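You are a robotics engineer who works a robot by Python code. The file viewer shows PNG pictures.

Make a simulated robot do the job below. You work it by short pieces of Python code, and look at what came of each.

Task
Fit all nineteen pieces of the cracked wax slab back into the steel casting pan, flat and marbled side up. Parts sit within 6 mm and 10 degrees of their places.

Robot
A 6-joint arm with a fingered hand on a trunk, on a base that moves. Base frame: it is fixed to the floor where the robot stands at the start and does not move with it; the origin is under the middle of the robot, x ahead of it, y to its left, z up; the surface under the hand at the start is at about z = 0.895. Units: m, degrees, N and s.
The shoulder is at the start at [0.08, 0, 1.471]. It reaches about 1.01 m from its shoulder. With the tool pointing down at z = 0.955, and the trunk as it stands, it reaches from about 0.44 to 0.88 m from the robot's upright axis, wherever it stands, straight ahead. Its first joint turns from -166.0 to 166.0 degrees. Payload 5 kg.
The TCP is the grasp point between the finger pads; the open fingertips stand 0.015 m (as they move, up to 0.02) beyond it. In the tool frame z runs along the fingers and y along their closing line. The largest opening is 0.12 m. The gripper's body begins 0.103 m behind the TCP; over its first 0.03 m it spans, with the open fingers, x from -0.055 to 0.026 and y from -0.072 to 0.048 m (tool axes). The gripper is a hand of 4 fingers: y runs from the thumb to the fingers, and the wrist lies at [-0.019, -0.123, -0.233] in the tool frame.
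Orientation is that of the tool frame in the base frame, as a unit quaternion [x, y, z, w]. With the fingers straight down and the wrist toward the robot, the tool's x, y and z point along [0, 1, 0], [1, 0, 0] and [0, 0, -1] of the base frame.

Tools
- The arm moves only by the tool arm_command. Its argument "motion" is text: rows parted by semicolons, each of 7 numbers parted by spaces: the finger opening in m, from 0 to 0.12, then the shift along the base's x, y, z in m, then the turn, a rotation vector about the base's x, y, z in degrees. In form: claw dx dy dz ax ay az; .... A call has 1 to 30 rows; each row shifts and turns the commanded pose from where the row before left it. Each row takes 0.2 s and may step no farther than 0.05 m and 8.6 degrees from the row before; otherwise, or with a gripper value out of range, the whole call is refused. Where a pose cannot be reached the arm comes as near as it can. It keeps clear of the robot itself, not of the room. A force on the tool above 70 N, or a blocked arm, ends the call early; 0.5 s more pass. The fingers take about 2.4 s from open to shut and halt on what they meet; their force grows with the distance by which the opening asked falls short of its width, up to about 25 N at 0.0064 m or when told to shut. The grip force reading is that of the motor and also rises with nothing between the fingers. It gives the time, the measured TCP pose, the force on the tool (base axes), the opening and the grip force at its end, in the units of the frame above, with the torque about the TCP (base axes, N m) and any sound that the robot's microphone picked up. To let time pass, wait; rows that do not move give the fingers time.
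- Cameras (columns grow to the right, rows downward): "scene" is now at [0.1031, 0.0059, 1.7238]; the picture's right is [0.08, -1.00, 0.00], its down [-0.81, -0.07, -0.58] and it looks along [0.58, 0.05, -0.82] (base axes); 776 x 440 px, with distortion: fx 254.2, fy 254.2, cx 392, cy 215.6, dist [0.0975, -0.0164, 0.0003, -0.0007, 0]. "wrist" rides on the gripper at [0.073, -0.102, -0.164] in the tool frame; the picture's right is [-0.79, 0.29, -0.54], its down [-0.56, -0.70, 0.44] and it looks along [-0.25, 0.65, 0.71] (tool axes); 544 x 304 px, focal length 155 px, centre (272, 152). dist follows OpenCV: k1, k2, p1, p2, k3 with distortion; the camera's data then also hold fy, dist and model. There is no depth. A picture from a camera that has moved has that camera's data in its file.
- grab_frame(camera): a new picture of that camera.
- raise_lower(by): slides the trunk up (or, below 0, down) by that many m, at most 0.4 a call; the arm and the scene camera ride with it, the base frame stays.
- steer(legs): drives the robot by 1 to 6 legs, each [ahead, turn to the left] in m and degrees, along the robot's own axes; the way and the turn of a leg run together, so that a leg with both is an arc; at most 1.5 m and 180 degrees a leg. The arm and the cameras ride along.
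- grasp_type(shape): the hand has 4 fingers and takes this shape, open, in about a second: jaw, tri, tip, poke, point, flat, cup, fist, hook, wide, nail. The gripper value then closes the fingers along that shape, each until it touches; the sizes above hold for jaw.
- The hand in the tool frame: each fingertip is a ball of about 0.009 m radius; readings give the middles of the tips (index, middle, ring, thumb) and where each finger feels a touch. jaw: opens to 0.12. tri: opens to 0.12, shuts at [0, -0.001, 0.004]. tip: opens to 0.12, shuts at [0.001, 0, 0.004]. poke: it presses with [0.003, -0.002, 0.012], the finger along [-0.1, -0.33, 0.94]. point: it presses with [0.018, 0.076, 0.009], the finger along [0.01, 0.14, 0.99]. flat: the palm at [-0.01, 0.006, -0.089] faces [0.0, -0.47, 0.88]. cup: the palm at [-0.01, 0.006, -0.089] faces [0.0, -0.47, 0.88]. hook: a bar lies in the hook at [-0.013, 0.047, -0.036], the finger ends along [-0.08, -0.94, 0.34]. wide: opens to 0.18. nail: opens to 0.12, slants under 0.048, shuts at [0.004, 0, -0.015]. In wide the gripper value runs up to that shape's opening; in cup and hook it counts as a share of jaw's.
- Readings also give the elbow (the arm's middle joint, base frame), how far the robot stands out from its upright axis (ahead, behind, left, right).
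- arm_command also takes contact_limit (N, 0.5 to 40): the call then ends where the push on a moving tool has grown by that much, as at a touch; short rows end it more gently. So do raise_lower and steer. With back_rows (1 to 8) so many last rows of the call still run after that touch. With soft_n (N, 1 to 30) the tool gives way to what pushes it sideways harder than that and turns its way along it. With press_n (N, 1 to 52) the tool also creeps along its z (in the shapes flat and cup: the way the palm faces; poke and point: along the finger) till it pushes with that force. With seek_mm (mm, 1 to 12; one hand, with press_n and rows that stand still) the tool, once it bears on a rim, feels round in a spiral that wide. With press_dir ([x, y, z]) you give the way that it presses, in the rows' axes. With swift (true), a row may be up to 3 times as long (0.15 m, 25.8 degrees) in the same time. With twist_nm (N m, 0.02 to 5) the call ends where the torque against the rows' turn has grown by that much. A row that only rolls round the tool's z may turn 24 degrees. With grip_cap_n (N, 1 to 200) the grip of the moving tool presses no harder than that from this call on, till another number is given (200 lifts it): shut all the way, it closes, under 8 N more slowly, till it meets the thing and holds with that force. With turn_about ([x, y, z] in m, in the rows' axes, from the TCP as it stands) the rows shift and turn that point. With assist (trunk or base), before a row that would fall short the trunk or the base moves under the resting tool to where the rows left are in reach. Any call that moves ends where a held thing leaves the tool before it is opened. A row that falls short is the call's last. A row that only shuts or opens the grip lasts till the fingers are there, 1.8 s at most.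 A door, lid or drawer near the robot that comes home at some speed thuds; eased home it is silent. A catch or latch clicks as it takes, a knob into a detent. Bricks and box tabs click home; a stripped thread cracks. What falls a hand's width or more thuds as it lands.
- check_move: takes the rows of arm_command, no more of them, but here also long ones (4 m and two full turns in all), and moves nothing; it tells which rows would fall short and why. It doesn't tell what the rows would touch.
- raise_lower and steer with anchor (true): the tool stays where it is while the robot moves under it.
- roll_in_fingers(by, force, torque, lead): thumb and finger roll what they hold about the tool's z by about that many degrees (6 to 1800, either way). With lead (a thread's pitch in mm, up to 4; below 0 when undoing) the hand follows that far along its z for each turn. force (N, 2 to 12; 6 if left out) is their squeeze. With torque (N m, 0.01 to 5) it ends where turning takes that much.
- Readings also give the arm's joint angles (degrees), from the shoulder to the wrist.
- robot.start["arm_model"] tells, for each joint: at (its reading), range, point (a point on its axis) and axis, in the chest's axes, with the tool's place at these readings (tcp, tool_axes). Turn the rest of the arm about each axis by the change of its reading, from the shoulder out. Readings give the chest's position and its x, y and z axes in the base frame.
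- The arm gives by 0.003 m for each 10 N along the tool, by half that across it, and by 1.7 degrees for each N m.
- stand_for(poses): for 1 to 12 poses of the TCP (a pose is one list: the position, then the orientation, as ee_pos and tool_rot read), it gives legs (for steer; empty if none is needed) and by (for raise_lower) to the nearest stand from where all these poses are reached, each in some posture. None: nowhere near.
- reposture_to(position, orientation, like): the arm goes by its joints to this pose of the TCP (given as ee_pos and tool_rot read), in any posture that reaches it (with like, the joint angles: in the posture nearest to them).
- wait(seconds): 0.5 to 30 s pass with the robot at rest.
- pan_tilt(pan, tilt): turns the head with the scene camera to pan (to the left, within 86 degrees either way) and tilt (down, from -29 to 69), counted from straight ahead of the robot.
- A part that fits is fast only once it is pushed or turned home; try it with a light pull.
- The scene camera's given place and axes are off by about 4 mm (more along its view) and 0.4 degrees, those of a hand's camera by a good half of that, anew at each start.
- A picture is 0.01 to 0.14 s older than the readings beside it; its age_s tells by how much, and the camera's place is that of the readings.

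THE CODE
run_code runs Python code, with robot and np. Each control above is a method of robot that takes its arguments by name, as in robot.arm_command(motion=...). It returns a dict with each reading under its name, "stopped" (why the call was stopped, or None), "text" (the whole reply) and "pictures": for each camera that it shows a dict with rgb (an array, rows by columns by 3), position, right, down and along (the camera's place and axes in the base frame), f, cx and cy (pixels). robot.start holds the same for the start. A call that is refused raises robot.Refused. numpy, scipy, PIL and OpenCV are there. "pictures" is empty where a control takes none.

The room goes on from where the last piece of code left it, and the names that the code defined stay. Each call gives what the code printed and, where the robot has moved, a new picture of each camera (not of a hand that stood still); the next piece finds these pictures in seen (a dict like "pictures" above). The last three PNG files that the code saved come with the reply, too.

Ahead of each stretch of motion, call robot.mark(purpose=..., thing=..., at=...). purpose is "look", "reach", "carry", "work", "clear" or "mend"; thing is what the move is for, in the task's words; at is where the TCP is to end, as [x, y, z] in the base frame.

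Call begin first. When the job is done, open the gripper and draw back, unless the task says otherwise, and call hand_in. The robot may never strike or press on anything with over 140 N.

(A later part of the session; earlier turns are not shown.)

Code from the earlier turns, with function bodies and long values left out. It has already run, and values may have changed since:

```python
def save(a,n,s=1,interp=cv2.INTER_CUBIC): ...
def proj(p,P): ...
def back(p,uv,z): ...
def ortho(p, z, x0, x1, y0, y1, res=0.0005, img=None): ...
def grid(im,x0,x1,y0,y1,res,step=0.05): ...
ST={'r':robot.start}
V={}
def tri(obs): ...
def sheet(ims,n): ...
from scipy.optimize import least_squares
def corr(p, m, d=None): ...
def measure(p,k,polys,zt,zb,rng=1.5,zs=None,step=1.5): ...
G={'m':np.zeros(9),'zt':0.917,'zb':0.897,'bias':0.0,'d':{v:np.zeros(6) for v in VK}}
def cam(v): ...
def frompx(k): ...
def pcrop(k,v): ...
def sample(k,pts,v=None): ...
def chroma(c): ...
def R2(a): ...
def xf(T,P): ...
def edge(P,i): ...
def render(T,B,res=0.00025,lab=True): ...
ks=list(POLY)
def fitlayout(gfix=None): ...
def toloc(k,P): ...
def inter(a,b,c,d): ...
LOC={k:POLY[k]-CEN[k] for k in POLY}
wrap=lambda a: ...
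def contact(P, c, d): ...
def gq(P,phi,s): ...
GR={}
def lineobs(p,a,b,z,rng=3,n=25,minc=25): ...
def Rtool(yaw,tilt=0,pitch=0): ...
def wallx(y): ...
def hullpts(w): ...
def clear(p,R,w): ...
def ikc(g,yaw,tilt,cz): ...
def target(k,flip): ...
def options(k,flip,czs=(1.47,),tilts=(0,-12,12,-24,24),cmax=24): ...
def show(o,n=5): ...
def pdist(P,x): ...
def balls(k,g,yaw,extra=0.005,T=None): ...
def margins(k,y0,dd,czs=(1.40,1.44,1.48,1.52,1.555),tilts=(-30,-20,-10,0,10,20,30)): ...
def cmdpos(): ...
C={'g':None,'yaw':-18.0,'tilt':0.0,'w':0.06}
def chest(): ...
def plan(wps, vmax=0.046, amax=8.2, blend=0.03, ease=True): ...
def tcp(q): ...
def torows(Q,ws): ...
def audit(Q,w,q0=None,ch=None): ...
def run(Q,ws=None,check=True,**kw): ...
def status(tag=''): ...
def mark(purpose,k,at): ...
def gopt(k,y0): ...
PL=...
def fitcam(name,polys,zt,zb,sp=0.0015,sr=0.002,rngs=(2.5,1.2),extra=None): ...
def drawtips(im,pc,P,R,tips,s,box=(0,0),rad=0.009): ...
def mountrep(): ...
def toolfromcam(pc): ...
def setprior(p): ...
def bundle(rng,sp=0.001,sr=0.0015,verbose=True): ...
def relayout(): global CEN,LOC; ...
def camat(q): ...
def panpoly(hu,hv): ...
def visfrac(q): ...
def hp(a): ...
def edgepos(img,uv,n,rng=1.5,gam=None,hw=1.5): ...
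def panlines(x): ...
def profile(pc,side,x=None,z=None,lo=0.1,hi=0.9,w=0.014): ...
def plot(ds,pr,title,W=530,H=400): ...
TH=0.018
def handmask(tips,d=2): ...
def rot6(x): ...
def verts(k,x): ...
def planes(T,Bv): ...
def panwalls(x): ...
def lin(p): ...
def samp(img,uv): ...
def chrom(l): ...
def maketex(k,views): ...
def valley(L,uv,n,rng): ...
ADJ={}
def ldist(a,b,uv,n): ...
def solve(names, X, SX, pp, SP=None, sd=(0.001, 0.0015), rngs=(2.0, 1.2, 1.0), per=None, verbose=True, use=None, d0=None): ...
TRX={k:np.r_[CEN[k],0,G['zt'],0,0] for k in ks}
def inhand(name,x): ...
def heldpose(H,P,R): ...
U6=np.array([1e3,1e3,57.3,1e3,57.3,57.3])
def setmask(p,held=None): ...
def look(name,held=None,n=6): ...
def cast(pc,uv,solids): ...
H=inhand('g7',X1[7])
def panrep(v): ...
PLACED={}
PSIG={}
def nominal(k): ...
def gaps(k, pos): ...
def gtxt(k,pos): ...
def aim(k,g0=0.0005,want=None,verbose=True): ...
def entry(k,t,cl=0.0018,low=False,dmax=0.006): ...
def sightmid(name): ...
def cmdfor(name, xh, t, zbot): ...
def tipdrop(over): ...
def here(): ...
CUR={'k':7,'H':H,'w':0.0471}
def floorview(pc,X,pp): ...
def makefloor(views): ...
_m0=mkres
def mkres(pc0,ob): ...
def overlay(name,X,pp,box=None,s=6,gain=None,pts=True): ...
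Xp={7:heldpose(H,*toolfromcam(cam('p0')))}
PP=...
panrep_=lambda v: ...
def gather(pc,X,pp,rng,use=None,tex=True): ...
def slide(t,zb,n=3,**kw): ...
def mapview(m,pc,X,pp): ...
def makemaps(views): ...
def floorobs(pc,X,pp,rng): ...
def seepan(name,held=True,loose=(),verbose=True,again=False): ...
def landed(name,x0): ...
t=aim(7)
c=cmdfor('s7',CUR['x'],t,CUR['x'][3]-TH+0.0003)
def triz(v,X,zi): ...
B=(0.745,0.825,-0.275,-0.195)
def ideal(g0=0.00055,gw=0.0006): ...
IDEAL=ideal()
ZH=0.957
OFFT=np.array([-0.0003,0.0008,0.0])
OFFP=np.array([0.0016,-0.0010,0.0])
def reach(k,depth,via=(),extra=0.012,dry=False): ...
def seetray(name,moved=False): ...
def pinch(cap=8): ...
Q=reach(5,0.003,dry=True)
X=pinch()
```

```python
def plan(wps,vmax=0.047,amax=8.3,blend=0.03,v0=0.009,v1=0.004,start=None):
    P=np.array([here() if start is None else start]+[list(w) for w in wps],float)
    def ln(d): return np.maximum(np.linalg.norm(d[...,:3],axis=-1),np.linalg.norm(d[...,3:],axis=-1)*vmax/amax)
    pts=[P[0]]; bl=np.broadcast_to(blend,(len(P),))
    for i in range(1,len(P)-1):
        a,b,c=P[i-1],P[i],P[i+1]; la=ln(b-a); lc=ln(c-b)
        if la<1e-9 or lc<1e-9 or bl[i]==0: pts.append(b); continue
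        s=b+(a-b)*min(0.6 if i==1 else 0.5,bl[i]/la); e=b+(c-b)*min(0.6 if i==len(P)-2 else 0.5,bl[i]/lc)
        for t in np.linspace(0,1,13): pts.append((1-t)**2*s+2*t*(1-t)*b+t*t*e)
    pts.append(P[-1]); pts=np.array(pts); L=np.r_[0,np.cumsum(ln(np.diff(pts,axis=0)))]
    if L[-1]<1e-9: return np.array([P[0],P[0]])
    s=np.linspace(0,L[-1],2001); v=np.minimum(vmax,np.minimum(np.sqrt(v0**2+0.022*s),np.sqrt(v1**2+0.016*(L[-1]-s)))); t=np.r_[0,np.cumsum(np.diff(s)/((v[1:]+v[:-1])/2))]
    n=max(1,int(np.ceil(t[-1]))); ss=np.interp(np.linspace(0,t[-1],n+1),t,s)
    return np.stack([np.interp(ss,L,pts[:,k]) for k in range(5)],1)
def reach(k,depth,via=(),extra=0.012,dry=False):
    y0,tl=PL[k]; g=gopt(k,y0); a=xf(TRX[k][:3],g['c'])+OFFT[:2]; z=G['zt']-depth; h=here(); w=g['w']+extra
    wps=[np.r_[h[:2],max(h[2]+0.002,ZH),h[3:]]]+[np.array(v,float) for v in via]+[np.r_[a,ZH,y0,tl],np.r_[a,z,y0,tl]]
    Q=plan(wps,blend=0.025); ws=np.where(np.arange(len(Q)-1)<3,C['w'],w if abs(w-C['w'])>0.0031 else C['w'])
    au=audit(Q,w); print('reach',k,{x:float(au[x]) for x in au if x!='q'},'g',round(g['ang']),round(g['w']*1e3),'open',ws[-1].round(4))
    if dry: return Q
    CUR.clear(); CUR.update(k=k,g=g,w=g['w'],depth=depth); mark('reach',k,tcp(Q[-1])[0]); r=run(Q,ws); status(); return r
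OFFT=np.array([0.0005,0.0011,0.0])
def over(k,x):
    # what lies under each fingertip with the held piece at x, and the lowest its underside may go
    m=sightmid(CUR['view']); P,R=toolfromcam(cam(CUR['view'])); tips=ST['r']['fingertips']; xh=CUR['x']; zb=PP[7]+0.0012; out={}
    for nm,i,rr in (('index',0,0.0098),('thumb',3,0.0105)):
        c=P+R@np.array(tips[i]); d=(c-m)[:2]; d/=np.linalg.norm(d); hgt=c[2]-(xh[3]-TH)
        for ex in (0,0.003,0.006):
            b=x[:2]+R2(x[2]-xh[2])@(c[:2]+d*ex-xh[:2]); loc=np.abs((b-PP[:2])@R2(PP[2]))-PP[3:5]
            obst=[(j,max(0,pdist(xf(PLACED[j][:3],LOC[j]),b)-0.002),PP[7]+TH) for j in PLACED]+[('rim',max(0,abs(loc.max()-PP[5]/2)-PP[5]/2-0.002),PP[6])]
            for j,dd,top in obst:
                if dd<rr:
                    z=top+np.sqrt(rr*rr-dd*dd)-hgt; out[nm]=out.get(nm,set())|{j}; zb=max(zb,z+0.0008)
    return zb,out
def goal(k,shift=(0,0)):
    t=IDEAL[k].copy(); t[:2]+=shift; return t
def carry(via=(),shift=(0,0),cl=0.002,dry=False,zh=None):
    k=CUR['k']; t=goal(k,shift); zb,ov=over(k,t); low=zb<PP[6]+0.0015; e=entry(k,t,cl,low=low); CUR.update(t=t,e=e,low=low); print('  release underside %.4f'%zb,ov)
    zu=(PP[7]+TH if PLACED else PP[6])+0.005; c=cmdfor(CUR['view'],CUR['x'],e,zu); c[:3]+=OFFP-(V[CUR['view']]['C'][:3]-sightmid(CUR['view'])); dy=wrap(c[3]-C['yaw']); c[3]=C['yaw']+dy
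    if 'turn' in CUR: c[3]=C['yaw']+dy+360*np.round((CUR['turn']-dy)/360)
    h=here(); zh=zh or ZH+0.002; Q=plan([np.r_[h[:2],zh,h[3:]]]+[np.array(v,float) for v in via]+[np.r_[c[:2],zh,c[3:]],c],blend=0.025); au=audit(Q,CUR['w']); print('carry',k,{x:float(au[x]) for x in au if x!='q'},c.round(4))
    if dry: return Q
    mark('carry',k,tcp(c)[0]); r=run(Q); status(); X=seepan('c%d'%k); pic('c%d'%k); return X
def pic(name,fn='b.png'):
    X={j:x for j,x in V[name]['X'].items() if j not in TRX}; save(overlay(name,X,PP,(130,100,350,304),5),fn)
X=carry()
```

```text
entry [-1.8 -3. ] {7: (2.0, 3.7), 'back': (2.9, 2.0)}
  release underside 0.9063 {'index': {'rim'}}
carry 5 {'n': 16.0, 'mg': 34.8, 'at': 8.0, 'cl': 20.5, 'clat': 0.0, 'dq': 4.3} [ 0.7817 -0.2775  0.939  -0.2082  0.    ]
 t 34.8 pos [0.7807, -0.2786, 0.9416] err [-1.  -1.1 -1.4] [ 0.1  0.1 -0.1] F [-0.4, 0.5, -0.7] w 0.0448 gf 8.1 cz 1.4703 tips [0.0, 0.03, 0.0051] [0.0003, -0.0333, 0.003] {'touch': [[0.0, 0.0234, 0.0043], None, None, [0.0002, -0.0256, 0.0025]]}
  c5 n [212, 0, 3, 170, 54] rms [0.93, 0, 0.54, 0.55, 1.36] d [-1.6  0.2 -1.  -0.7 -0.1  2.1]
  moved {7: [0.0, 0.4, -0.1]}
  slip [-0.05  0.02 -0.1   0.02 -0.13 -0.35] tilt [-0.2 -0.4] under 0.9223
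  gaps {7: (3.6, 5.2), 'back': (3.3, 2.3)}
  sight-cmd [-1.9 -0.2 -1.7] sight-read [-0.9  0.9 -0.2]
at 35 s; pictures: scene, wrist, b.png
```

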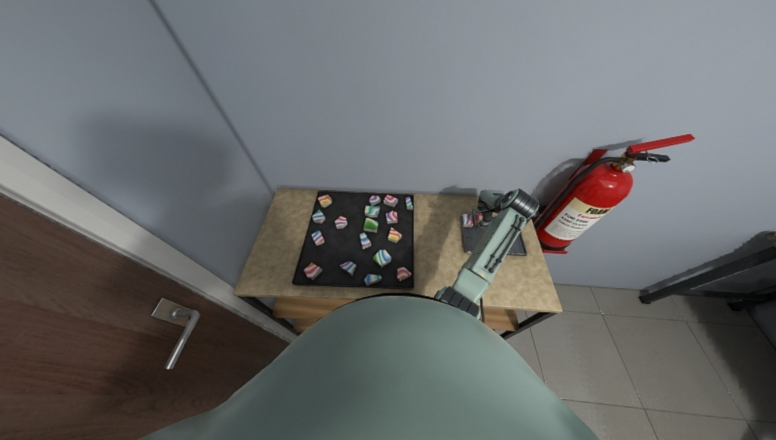

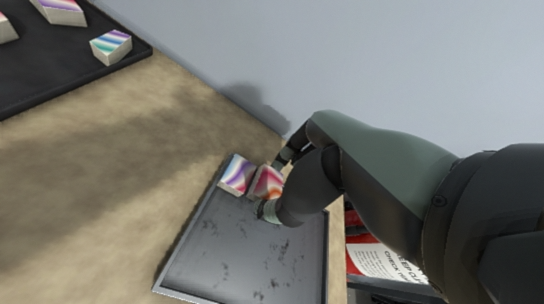

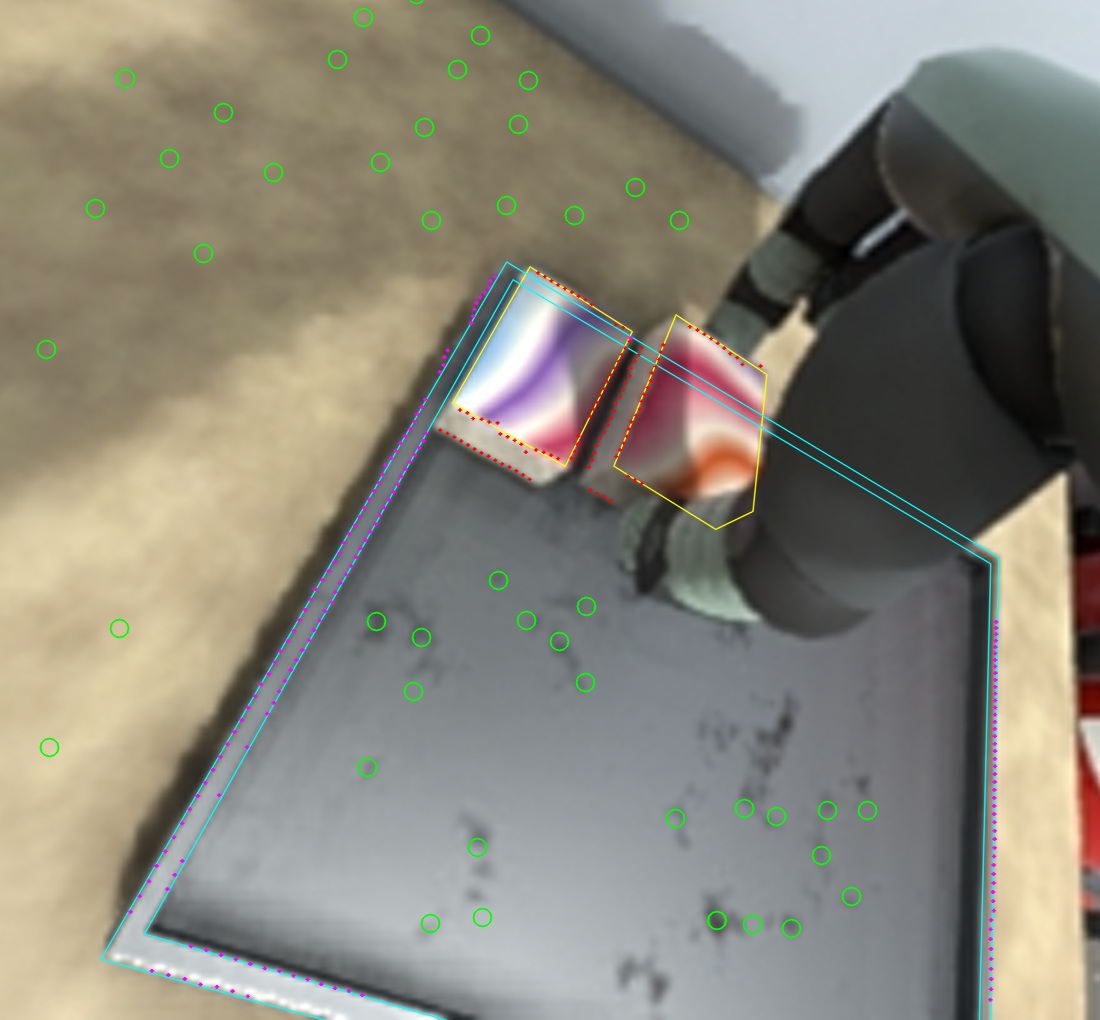

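```python
X={**TRX,7:PLACED[7],5:CUR['tray']}; X5=dict(X)
per={'r7':list(TRX)+[7,5],'c5':list(TRX)+[7]}
X1,SO,_=solve(['r7','c5'],X,{7:[0.002,0.002,0.05,0.002,0.0,0.0]},PP,per=per,use=list(TRX)+[7],rngs=(1.2,1.0)); print(((X1[7]-X[7])*U6).round(2),(SO[7]*U6).round(2),gtxt(7,{7:X1[7]}))
X1,SO,_=solve(['r7','c5'],X,{7:[0.002,0.002,0.05,0.002,0.03,0.03]},PP,per=per,use=list(TRX)+[7],rngs=(1.2,1.0)); print(((X1[7]-X[7])*U6).round(2),(SO[7]*U6).round(2),gtxt(7,{7:X1[7]}))
ims=[]
for v,side,lo,hi,nm in [('p0',2,0.72,0.95,'back'),('s7',2,0.03,0.25,'back'),('c5',2,0.02,0.12,'back'),('c5',0,0.05,0.45,'front'),('c5',1,0.1,0.7,'right'),('c5',3,0.4,0.9,'left')]:
    ds,pr=profile(cam(v),side,lo=lo,hi=hi); ims.append(plot(ds,(np.clip(pr,0,None)/255)**2.2,v+' '+nm))
save(sheet(ims,3),'a.png'); save(V['c5']['rgb'][145:210,205:295]*1.5,'b.png',12)
```

```text
r7 n [283, 0, 4, 114, 43] rms [0.94, 0, 0.32, 1.02, 1.63] d [-2.   0.8  0.1  0.4 -1.2  1.1]
  c5 n [212, 0, 3, 171, 53] rms [0.92, 0, 0.55, 0.55, 1.37] d [-1.6  0.2 -1.  -0.7  0.1  2.1]
[-0.82  0.31 -0.05  1.4   0.    0.  ] [0.24 0.14 0.19 0.4  0.   0.  ] {'left': (1.2, 0.6), 'back': (1.1, 0.2)}
  r7 n [284, 0, 4, 113, 43] rms [0.94, 0, 0.32, 1.02, 1.62] d [-2.   0.8  0.1  0.5 -1.2  1.1]
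  c5 n [213, 0, 3, 171, 53] rms [0.92, 0, 0.55, 0.55, 1.36] d [-1.6  0.2 -1.  -0.7  0.1  2.1]
[-0.82  0.32 -0.06  1.47 -0.41  0.46] [0.25 0.14 0.2  0.4  0.85 0.58] {'left': (1.2, 0.6), 'back': (1.1, 0.1)}
at 35 s; pictures: a.png, b.png
```

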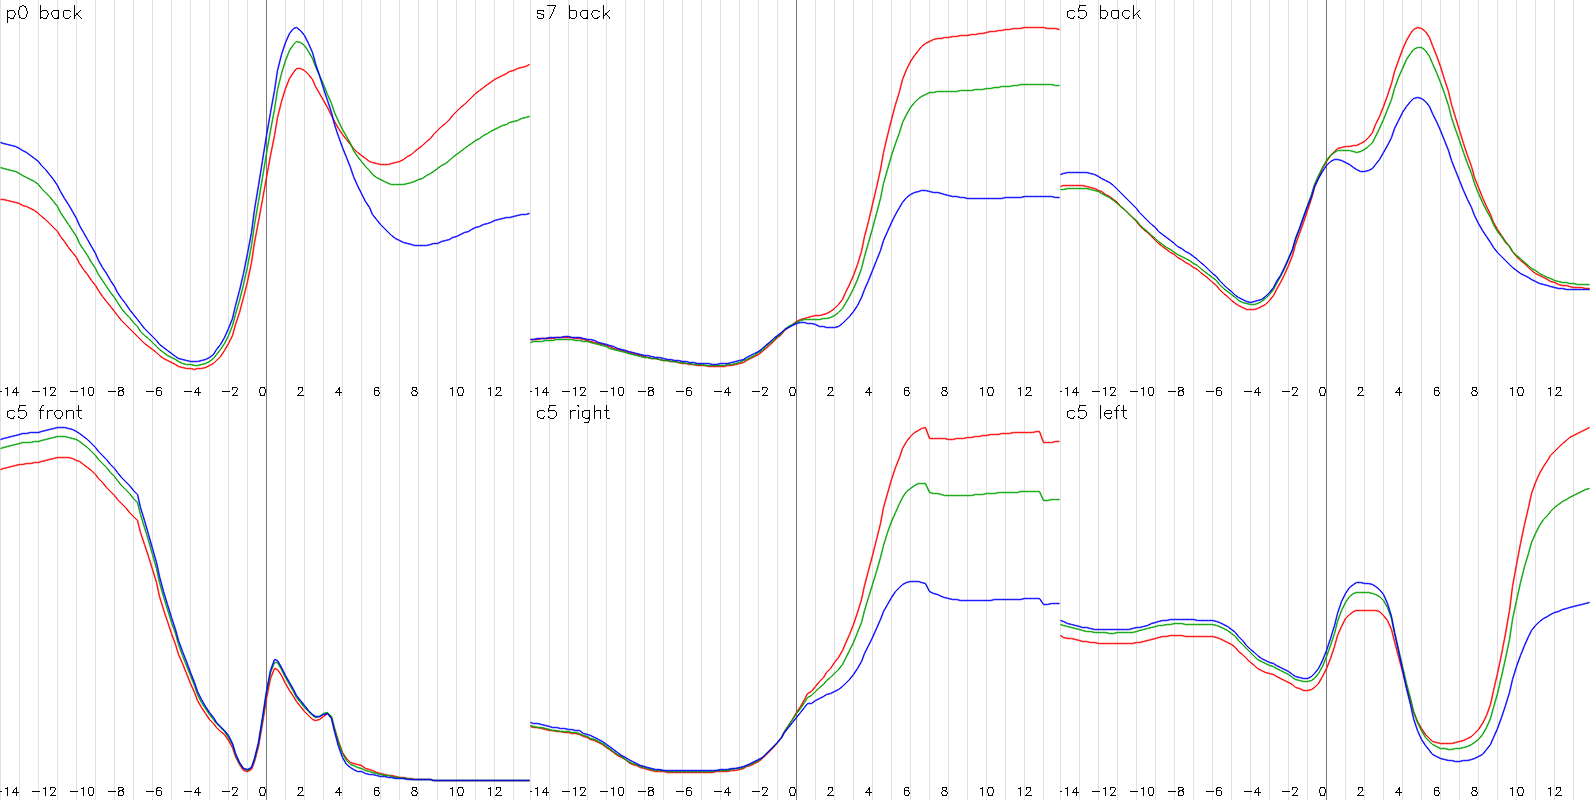

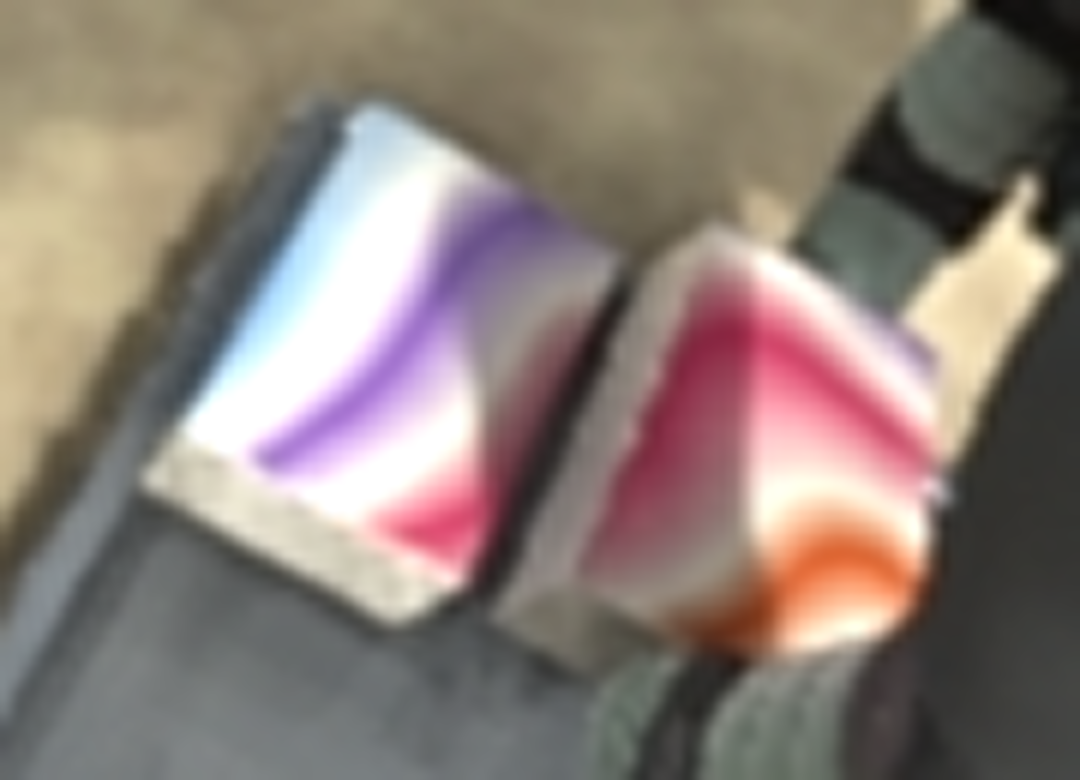

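```python
def calib(views,free,verbose=True):
    # views: {name:(poses, pieces used)}; free: {key:(piece, [views])} laid pieces that did not move between those views
    global PP
    names=list(views); OB={}; F={}; LM={}; p0=cam('p0')
    for v in names:
        lin(V[v]); X,use=views[v]; ob=gather(cam(v),X,PP,1.2,use); F[v]=_m0(cam(v),ob[:4]); fo=ob[4] if v!='p0' else []
        LM[v]=(np.array([proj(p0,x[0]) for x in fo]).reshape(-1,2),np.array([7 if abs(x[0][2]-PP[7])<1e-6 else 8 for x in fo],int),np.array([x[1] for x in fo]).reshape(-1,2),np.array([x[2] for x in fo]))
    keys=list(free); x0=np.r_[PP,np.concatenate([G['d'][v] for v in names]),np.concatenate([views[free[q][1][-1]][0][free[q][0]][:3] for q in keys])]; o=9+6*len(names)
    def res(x):
        pp=x[:9]; D=dict(zip(names,x[9:o].reshape(-1,6))); c0=corr(V['p0'],G['m'],D['p0']); r=[]
        for v in names:
            pc=corr(V[v],G['m'],D[v]); X=dict(views[v][0])
            for j,q in enumerate(keys):
                if v in free[q][1]: X[free[q][0]]=np.r_[x[o+3*j:o+3*j+3],pp[7]+TH,0,0]
            r+=F[v](pc,X,pp); u0,zi,u,w=LM[v]
            if len(u0): r.append(((proj(pc,back(c0,u0,pp[zi]))-u)*w[:,None]/0.2).ravel())
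            r.append(2*D[v]/np.r_[[0.0012]*2,0.0007,[0.0018]*3])
        r.append((x[o:]-x0[o:])/np.tile([0.002,0.002,0.05],len(keys)))
        return np.concatenate(r)
    x=x0.copy()
    for it in range(4):
        f=res(x); J=np.stack([(res(x+2e-5*e)-f)/2e-5 for e in np.eye(len(x))],1); w=0.25/(1+(f/1.5)**2); A=J.T@(J*w[:,None]); x=x-np.linalg.solve(A,J.T@(w*f))
    sd=np.sqrt(np.diag(np.linalg.inv(A))); PP=x[:9].copy()
    for v,d in zip(names,x[9:o].reshape(-1,6)): G['d'][v]=d.copy()
    print('pan',PP[:2].round(4),round(np.degrees(PP[2]),2),(PP[3:5]*2000).round(2),PP[5:].round(4),'sd',(sd[3:9]*1e3).round(2))
    if verbose:
        for v in names: print('  ',v,(G['d'][v]*1e3).round(1))
    return {q:np.r_[x[o+3*j:o+3*j+3],PP[7]+TH,0,0] for j,q in enumerate(keys)}
T5={**TRX,5:CUR['tray']}; x7=X1[7].copy(); x7[4:]=0
views={'p0':({**T5,**Xp},list(T5)),'4':(T5,list(T5)),'5':(T5,list(T5)),'s7':({**T5,7:V['s7']['X'][7]},list(T5)),'r7':({**T5,7:x7},list(T5)+[7]),'c5':({**TRX,7:x7,5:CUR['x']},list(TRX)+[7])}
out=calib(views,{7:(7,['r7','c5'])}); PLACED[7]=out[7]; print(gtxt(7,PLACED))
Xp={7:heldpose(H,*toolfromcam(cam('p0')))}; makemaps([('p0',Xp)])
```

```text
pan [ 0.7328 -0.321 ] -87.94 [200.63 151.27] [0.004  0.9098 0.9014 0.8942] sd [0.36 0.48 0.12 0.48 0.26 0.18]
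   p0 [-2.2  0.7 -0.1  1.3 -1.3  0.7]
   4 [0.7 1.2 0.7 0.2 0.  0.4]
   5 [-0.   1.1 -0.6 -0.9 -0.5 -0.6]
   s7 [-2.4  0.9 -0.4  1.  -0.2  1.3]
   r7 [-2.3  0.8  0.1  0.4 -1.8  0.6]
   c5 [-2.   0.  -1.2  0.  -1.2  1.8]
{'left': (1.7, 1.1), 'back': (0.9, -0.2)}
at 35 s; pictures: none, as the robot has not moved
```

```python
IDEAL=ideal()
def lower(shift=(0,0),cl=0.002,dz=0.0,limit=2.5,t=None):
    k=CUR['k']; t=goal(k,shift) if t is None else t; zb,ov=over(k,t); zb+=dz; low=zb<PP[6]+0.0015; e=entry(k,t,cl,low=low); CUR.update(t=t,e=e,zb=zb); print('  underside %.4f'%zb,ov,'gaps at goal',gtxt(k,{**PLACED,k:t}))
    ce=cmdfor(CUR['view'],CUR['x'],e,zb); ct=cmdfor(CUR['view'],CUR['x'],t,zb); h=here(); n=max(2,int(np.ceil((h[2]-ce[2]-0.001)/0.0045))); Q=[h]
    for i in range(1,n+1):
        q=h+(ce-h)*min(1,0.85 if i==1 else 1); q[2]=h[2]+(ce[2]+0.001-h[2])*((i-0.5)/(n-0.5)); Q.append(q)
    m=max(2,int(np.ceil(np.linalg.norm((ct-ce)[:2])/0.0016)))
    for s in np.linspace(0,1,m+1)[1:]: Q.append(ce+(ct-ce)*s)
    mark('carry',k,tcp(ct)[0]); r=run(np.array(Q),contact_limit=limit); status(); n='s%d'%k
    X=seepan(n,loose=[j for j in PLACED if (j,k) in ADJ or any((j,i) in ADJ and (i,k) in ADJ for i in PLACED)]); pic(n); err(); return X
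def err():
    x=CUR['x']; cb=x[[0,1,3]]-0.8*TH*rot6(x)[:,2]; d=np.r_[(CUR['t'][:2]-cb[:2])*1e3,wrap(np.degrees(CUR['t'][2]-x[2])),(CUR['zb']-x[3]+TH)*1e3]; print('  to go x,y,turn,z',d.round(1)); return d
def release(fix=None,extra=0.005):
    k=CUR['k']; x0=CUR['x'].copy(); h=here(); Q=[h]; ws=[]
    if fix is not None:
        t=x0[:3]+np.r_[np.array(fix[:2])*1e-3,np.radians(fix[2])]; c=h.copy(); c[:2]+=np.array(fix[:2])*1e-3; c[3]+=fix[2]; c[2]+=fix[3]*1e-3; x0[:3]=t
        mark('carry',k,tcp(c)[0]); run(np.array([h,c,c])); h=c
    mark('clear',k,tcp(h)[0]); r=run(np.array([h,h]),ws=CUR['w']+extra); status(); X=landed('r%d'%k,x0); pic('r%d'%k); return X
X=seepan('c5',again=True); X=lower()
```

```text
c5 n [212, 0, 3, 172, 52] rms [0.92, 0, 0.54, 0.45, 1.39] d [-1.8  0.1 -1.1 -0.1 -0.5  1.7]
  slip [-0.05  0.02 -0.1   0.02 -0.13 -0.36] tilt [-0.1 -0.4] under 0.9222
  gaps {7: (3.8, 5.4), 'back': (3.6, 2.5)}
  sight-cmd [-2.1 -0.3 -1.8] sight-read [-1.1  0.8 -0.4]
entry [-1.8 -2.8] {7: (2.0, 3.9), 'back': (2.9, 2.0)}
  underside 0.9065 {'index': {'rim'}} gaps at goal {7: (-0.8, 1.1), 'back': (1.0, 0.1)}
 t 36.6 pos [0.7861, -0.2736, 0.9265] err [ 2.1 -0.6 -0.8] [-0.   0.2  0.1] F [-1.1, -0.8, -0.5] w 0.0441 gf 7.7 cz 1.4703 tips [0.0006, 0.029, 0.0034] [-0.0006, -0.0341, 0.0045] {'touch': [[-0.0002, 0.023, 0.0053], None, None, [-0.001, -0.0262, 0.0034]]}
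  s5 n [157, 0, 2, 152, 47] rms [1.02, 0, 0.66, 0.53, 1.32] d [-2.5  0.1 -0.5  1.4 -0.3  0.9]
  moved {7: [0.2, 0.4, 1.2]}
  slip [-0.76 -0.19 -0.16 -0.03 -0.26 -0.32] tilt [-0.3 -0.3] under 0.9073
  gaps {7: (-0.1, 0.7), 'back': (1.0, 0.1)}
  sight-cmd [-1.3  0.1 -0.9] sight-read [-3.4  0.7 -0.2]
  to go x,y,turn,z [-0.1 -0.1  0.  -0.8]
at 37 s; pictures: scene, wrist, b.png
```

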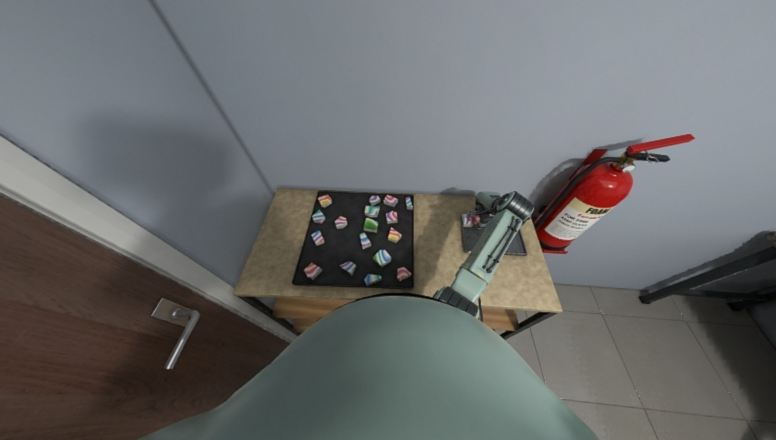

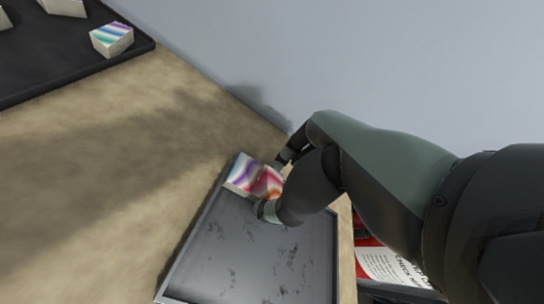

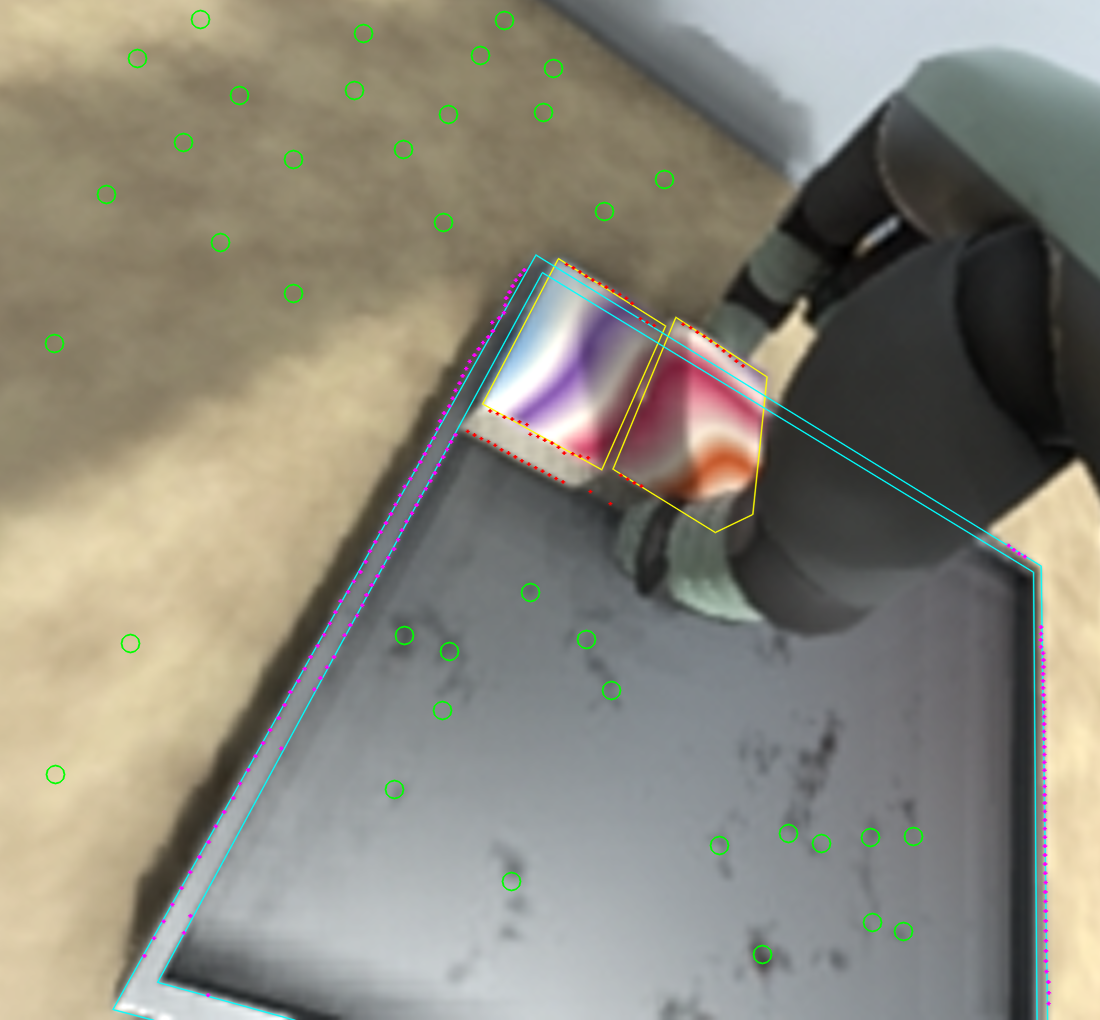

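```python
X=release(); print(gtxt(7,PLACED))
```

```text
t 38.1 pos [0.7865, -0.2732, 0.9268] err [ 2.5 -0.2 -0.5] [-0.   0.2  0.1] F [0.9, -0.1, -0.5] w 0.0535 gf 0.0 cz 1.4703 tips [0.0, 0.0349, 0.0048] [0.0004, -0.0373, 0.0039] {'mean force': [-0.5, -0.09, -0.23]}
  r5 n [173, 13, 3, 153, 46] rms [1.08, 0.92, 0.65, 0.63, 1.44] d [-2.2  0.2 -0.3  1.6 -0.6  1.4]
  sight-cmd [-0.7  0.5 -0.6] sight-read [-3.2  0.7 -0.1]
  landed 5 shift [ 0.8 -1.1 -1. ] free fit dz,tilt [ 0.4  0.  -0.6] +- [0.7 0.8 0.8] gaps {7: (1.4, 1.4), 'back': (0.4, -1.0)} off nominal [ 1.5 -0.4] -0.3
{5: (1.4, 1.4), 'left': (0.7, 1.2), 'back': (0.1, -0.1)}
at 38 s; pictures: scene, wrist, b.png
```

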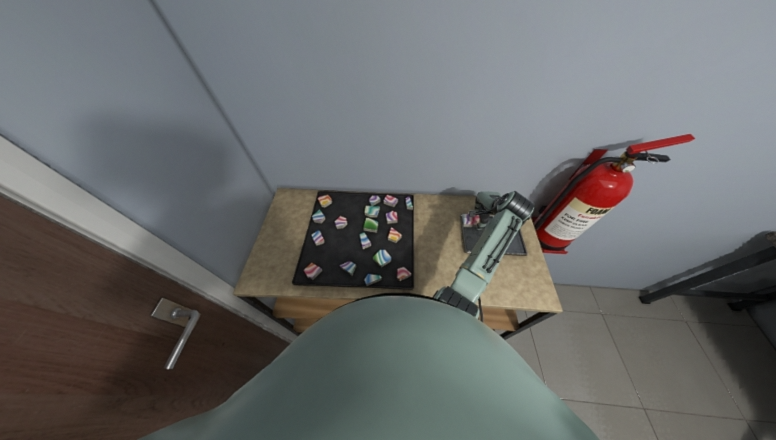

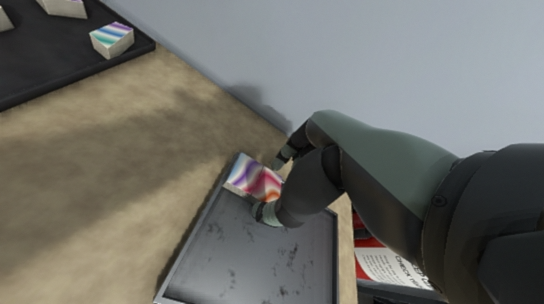

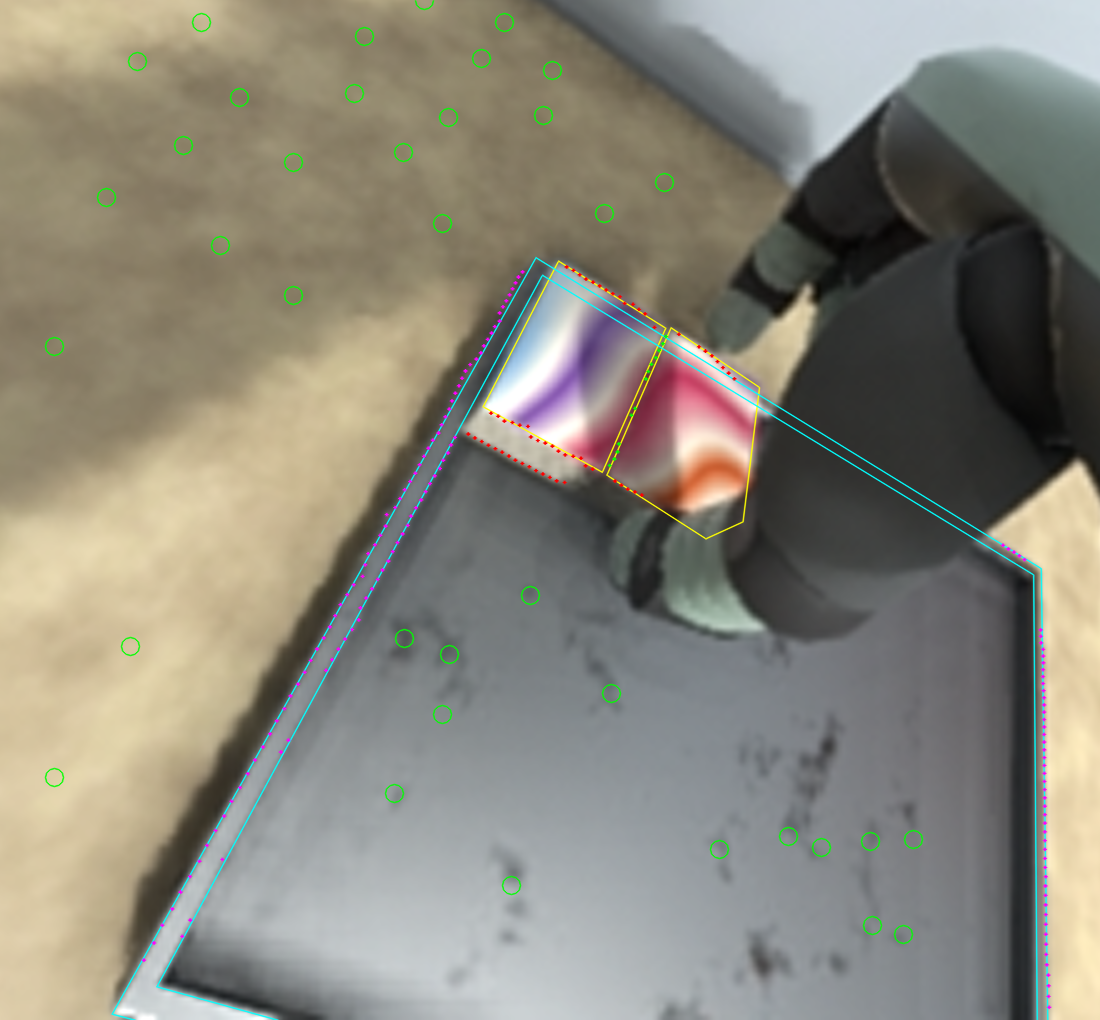

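```python
DZ=0.0011
def ztp(): return PP[7]+DZ+TH
def over(k,x):
    m=sightmid(CUR['view']); P,R=toolfromcam(cam(CUR['view'])); tips=ST['r']['fingertips']; xh=CUR['x']; zb=PP[7]+DZ+0.0012; out={}
    for nm,i,rr in (('index',0,0.0098),('thumb',3,0.0105)):
        c=P+R@np.array(tips[i]); d=(c-m)[:2]; d/=np.linalg.norm(d); hgt=c[2]-(xh[3]-TH)
        for ex in (0,0.003,0.006):
            b=x[:2]+R2(x[2]-xh[2])@(c[:2]+d*ex-xh[:2]); loc=np.abs((b-PP[:2])@R2(PP[2]))-PP[3:5]
            obst=[(j,max(0,pdist(xf(PLACED[j][:3],LOC[j]),b)-0.002),ztp()) for j in PLACED]+[('rim',max(0,abs(loc.max()-PP[5]/2)-PP[5]/2-0.002),PP[6]+0.0003)]
            for j,dd,top in obst:
                if dd<rr:
                    z=top+np.sqrt(rr*rr-dd*dd)-hgt; out[nm]=out.get(nm,set())|{j}; zb=max(zb,z+0.0005)
    return zb,out
def carry(via=(),shift=(0,0),cl=0.002,dry=False,zh=None):
    k=CUR['k']; t=goal(k,shift); zb,ov=over(k,t); low=zb<PP[6]+0.0015; e=entry(k,t,cl,low=low); CUR.update(t=t,e=e,low=low); print('  release underside %.4f'%zb,ov)
    c=cmdfor(CUR['view'],CUR['x'],e,ztp()+0.0055); c[:3]+=OFFP-(V[CUR['view']]['C'][:3]-sightmid(CUR['view'])); dy=wrap(c[3]-C['yaw']); c[3]=C['yaw']+dy
    if 'turn' in CUR: c[3]=C['yaw']+dy+360*np.round((CUR['turn']-dy)/360)
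    h=here(); zh=zh or ZH+0.002; Q=plan([np.r_[h[:2],zh,h[3:]]]+[np.array(v,float) for v in via]+[np.r_[c[:2],zh,c[3:]],c],blend=0.025); au=audit(Q,CUR['w']); print('carry',k,{x:float(au[x]) for x in au if x!='q'},c.round(4))
    if dry: return Q
    mark('carry',k,tcp(c)[0]); r=run(Q); status(); X=seepan('c%d'%k); pic('c%d'%k); return X
def landed(name,x0,again=False):
    k=CUR['k']; PLACED[k]=np.r_[x0[:3],ztp(),0,0]; PSIG[k]=np.array([0.0015,0.0015,0.05,0,0,0]); p=V[name] if again else look(name,k)
    X={**TRX,**PLACED}; solve([name],X,{},PP,sd=(0.0012,0.002),rngs=(2.5,),use=[j for j in X if j!=k],verbose=False)
    X1,_,_=solve([name],X,{k:PSIG[k]},PP,sd=(0,0),rngs=(2.5,),use=[k],verbose=False); PLACED[k]=X1[k]
    X=seepan(name,held=False,again=True,loose=[j for j in PLACED if (j,k) in ADJ]); ob=ST['ob']
    X3,SO,_=solve([name],X,{k:[0.003,0.003,0.05,0.003,0.08,0.08]},PP,sd=(0,0),use=[k],rngs=(1.5,1.0),verbose=False); ST['ob']=ob
    print('  landed',k,'shift',((PLACED[k][:3]-x0[:3])*U6[:3]).round(1),'free fit dz,tilt',((X3[k]-PLACED[k])*U6)[3:].round(1),'+-',(SO[k]*U6)[3:].round(1),'gaps',gtxt(k,PLACED),'off nominal',((PLACED[k][:3]-nominal(k))*U6[:3]).round(1)[:2],round(wrap(np.degrees(PLACED[k][2]-nominal(k)[2])),1))
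    return X
PLACED[7][3]=ztp(); PSIG[7]=np.array([0.001,0.001,0.02,0,0,0]); X=landed('r5',CUR['x'],again=True); print(gtxt(7,PLACED))
OFFP=np.array([0.0017,-0.0003,0.001])
PL[15]=(69,-22)
Q=reach(15,0.0017,dry=True)
```

```text
r5 n [173, 12, 3, 153, 47] rms [1.1, 0.96, 0.66, 0.63, 1.45] d [-2.2  0.2 -0.3  1.5 -0.7  1.4]
  moved {7: [-0.5, 0.2, 0.0]}
  sight-cmd [-0.8  0.5 -0.6] sight-read [-3.3  0.7 -0.1]
  landed 5 shift [ 0.2 -0.6 -0.9] free fit dz,tilt [ 0.4 -0.1 -0.1] +- [1.  0.8 0.9] gaps {7: (1.1, 1.1), 'back': (1.1, -0.3)} off nominal [0.8 0.2] -0.2
{5: (1.1, 1.1), 'left': (0.5, 0.9), 'back': (0.6, 0.4)}
reach 15 {'n': 14.0, 'mg': 36.7, 'at': 6.0, 'cl': 21.7, 'clat': 13.0, 'dq': 5.5} g 3 48 open 0.0596
at 38 s; pictures: none, as the robot has not moved
```

```python
r=reach(15,0.002); print(r['stands out']); X=pinch()
```

```text
reach 15 {'n': 14.0, 'mg': 36.7, 'at': 6.0, 'cl': 21.7, 'clat': 13.0, 'dq': 5.5} g 3 48 open 0.0596
 t 41.3 pos [0.8532, 0.0636, 0.9199] err [-0.5 -0.6  0.2] [-0.   0.1  0.1] F [0.2, 0.2, -0.3] w 0.0583 gf 0.0 cz 1.4703 tips [-0.0004, 0.0379, 0.0053] [0.0007, -0.0402, 0.003] {}
[0.792, 0.296, 0.338, 0.338]
  o15 n [1023, 0, 11, 0, 0] rms [1.14, 0, 1.03, 0, 0] d [-1.  -1.3  0.4 -1.6  2.4  0.5]
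  sight-cmd [-1.6 -1.7  0.1] sight-read [-1.1 -1.1 -0.1]
  correct [ 1.1  0.6 -0.1]
 t 43.0 pos [0.8554, 0.0645, 0.9203] err [ 0.6 -0.3  0.6] [-0.   0.1  0.1] F [-0.4, -0.2, -0.5] w 0.0441 gf 8.1 cz 1.4703 tips [0.0002, 0.0301, 0.0037] [-0.0002, -0.0323, 0.004] {'touch': [[0.0006, 0.0244, 0.0042], None, None, [0.0003, -0.0244, 0.0032]]}
  g15 n [1020, 0, 11, 0, 0] rms [1.03, 0, 1.05, 0, 0] d [-1.7 -2.   0.4 -2.   1.7 -0.4]
  sight-cmd [-1.6 -2.5  0.3] sight-read [-2.2 -2.1 -0.3]
  piece moved [0.22 0.16 0.12] +- [0.14 0.19 0.71]
  in hand [-0.5  1.3  2.3] depth index, thumb [1.6, 1.7]
at 43 s; pictures: scene, wrist, a.png
```

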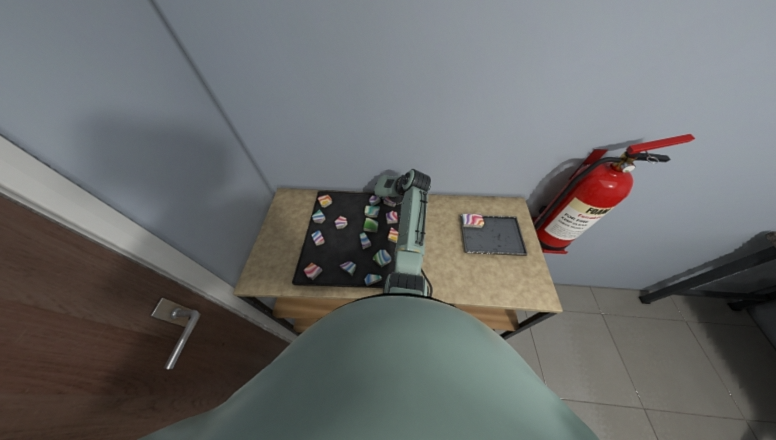

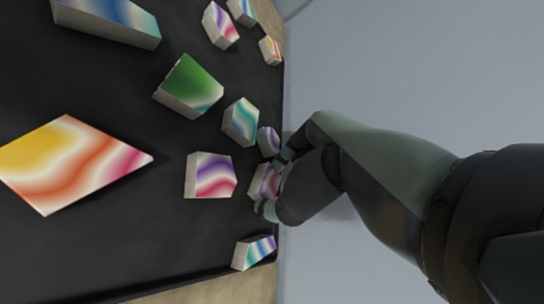

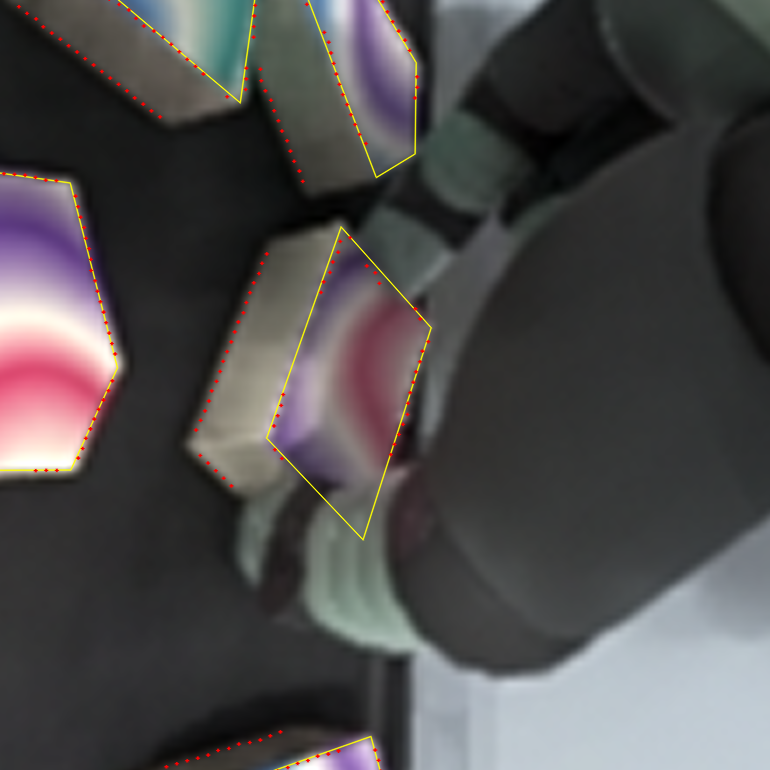

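```python
def hullpts(w):
    h=w/2+0.0103
    L=[((0,h,0.005),0.010),((0,-h,0.003),0.010),((0.004,max(h+0.012,0.048),-0.035),0.013),((0.008,max(h+0.008,0.048),-0.07),0.015),((-0.03,0.047,-0.068),0.014),((-0.047,0.044,-0.068),0.015),((0.016,0.036,-0.10),0.013),((0.016,-0.06,-0.12),0.013),((-0.047,-0.06,-0.13),0.013),((0.073,-0.102,-0.164),0.032),((-0.019,-0.123,-0.233),0.065),((-0.019,-0.08,-0.178),0.05)]
    return np.array([a for a,b in L]),np.array([b for a,b in L])
print(clear(*tcp(here()),0.0596))
SH=(0,-0.0008)
Q=carry(shift=SH,dry=True); X=carry(shift=SH,via=[(0.80,-0.03,0.959,50,-22)])
```

```text
0.009076657201375307
entry [-1.4 -0. ] {7: (2.2, 2.0), 'left': (1.2, 1.5)}
  release underside 0.9145 {'index': {7}}
carry 15 {'n': 14.0, 'mg': 39.5, 'at': 3.0, 'cl': 9.1, 'clat': 0.0, 'dq': 5.6} [  0.733   -0.2391   0.9433  -0.4331 -22.    ]
entry [-1.4 -0. ] {7: (2.2, 2.0), 'left': (1.2, 1.5)}
  release underside 0.9145 {'index': {7}}
carry 15 {'n': 14.0, 'mg': 38.7, 'at': 4.0, 'cl': 9.1, 'clat': 0.0, 'dq': 6.2} [  0.733   -0.2391   0.9433  -0.4331 -22.    ]
 t 46.2 pos [0.7317, -0.2394, 0.9467] err [-1.3 -1.8 -0.3] [ 0.1  0.2 -0. ] F [-0.2, 0.7, 0.0] w 0.0444 gf 8.1 cz 1.4703 tips [0.0002, 0.0301, 0.0037] [-0.0002, -0.0323, 0.004] {'touch': [[0.0, 0.0238, 0.0034], None, None, [0.0006, -0.0247, 0.0031]]}
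  c15 n [40, 0, 1, 185, 48] rms [0.81, 0, 0.35, 0.48, 1.97] d [-1.5  0.6 -0.7  0.7  0.1  0. ]
  slip [-0.09 -0.15  0.07  0.03 -0.43  0.34] tilt [-0.5  0.3] under 0.9261
  gaps {7: (2.8, 2.5), 'left': (1.8, 1.9)}
  sight-cmd [-2.2 -0.2 -0.9] sight-read [-0.9  1.6 -0.6]
at 46 s; pictures: scene, wrist, b.png
```

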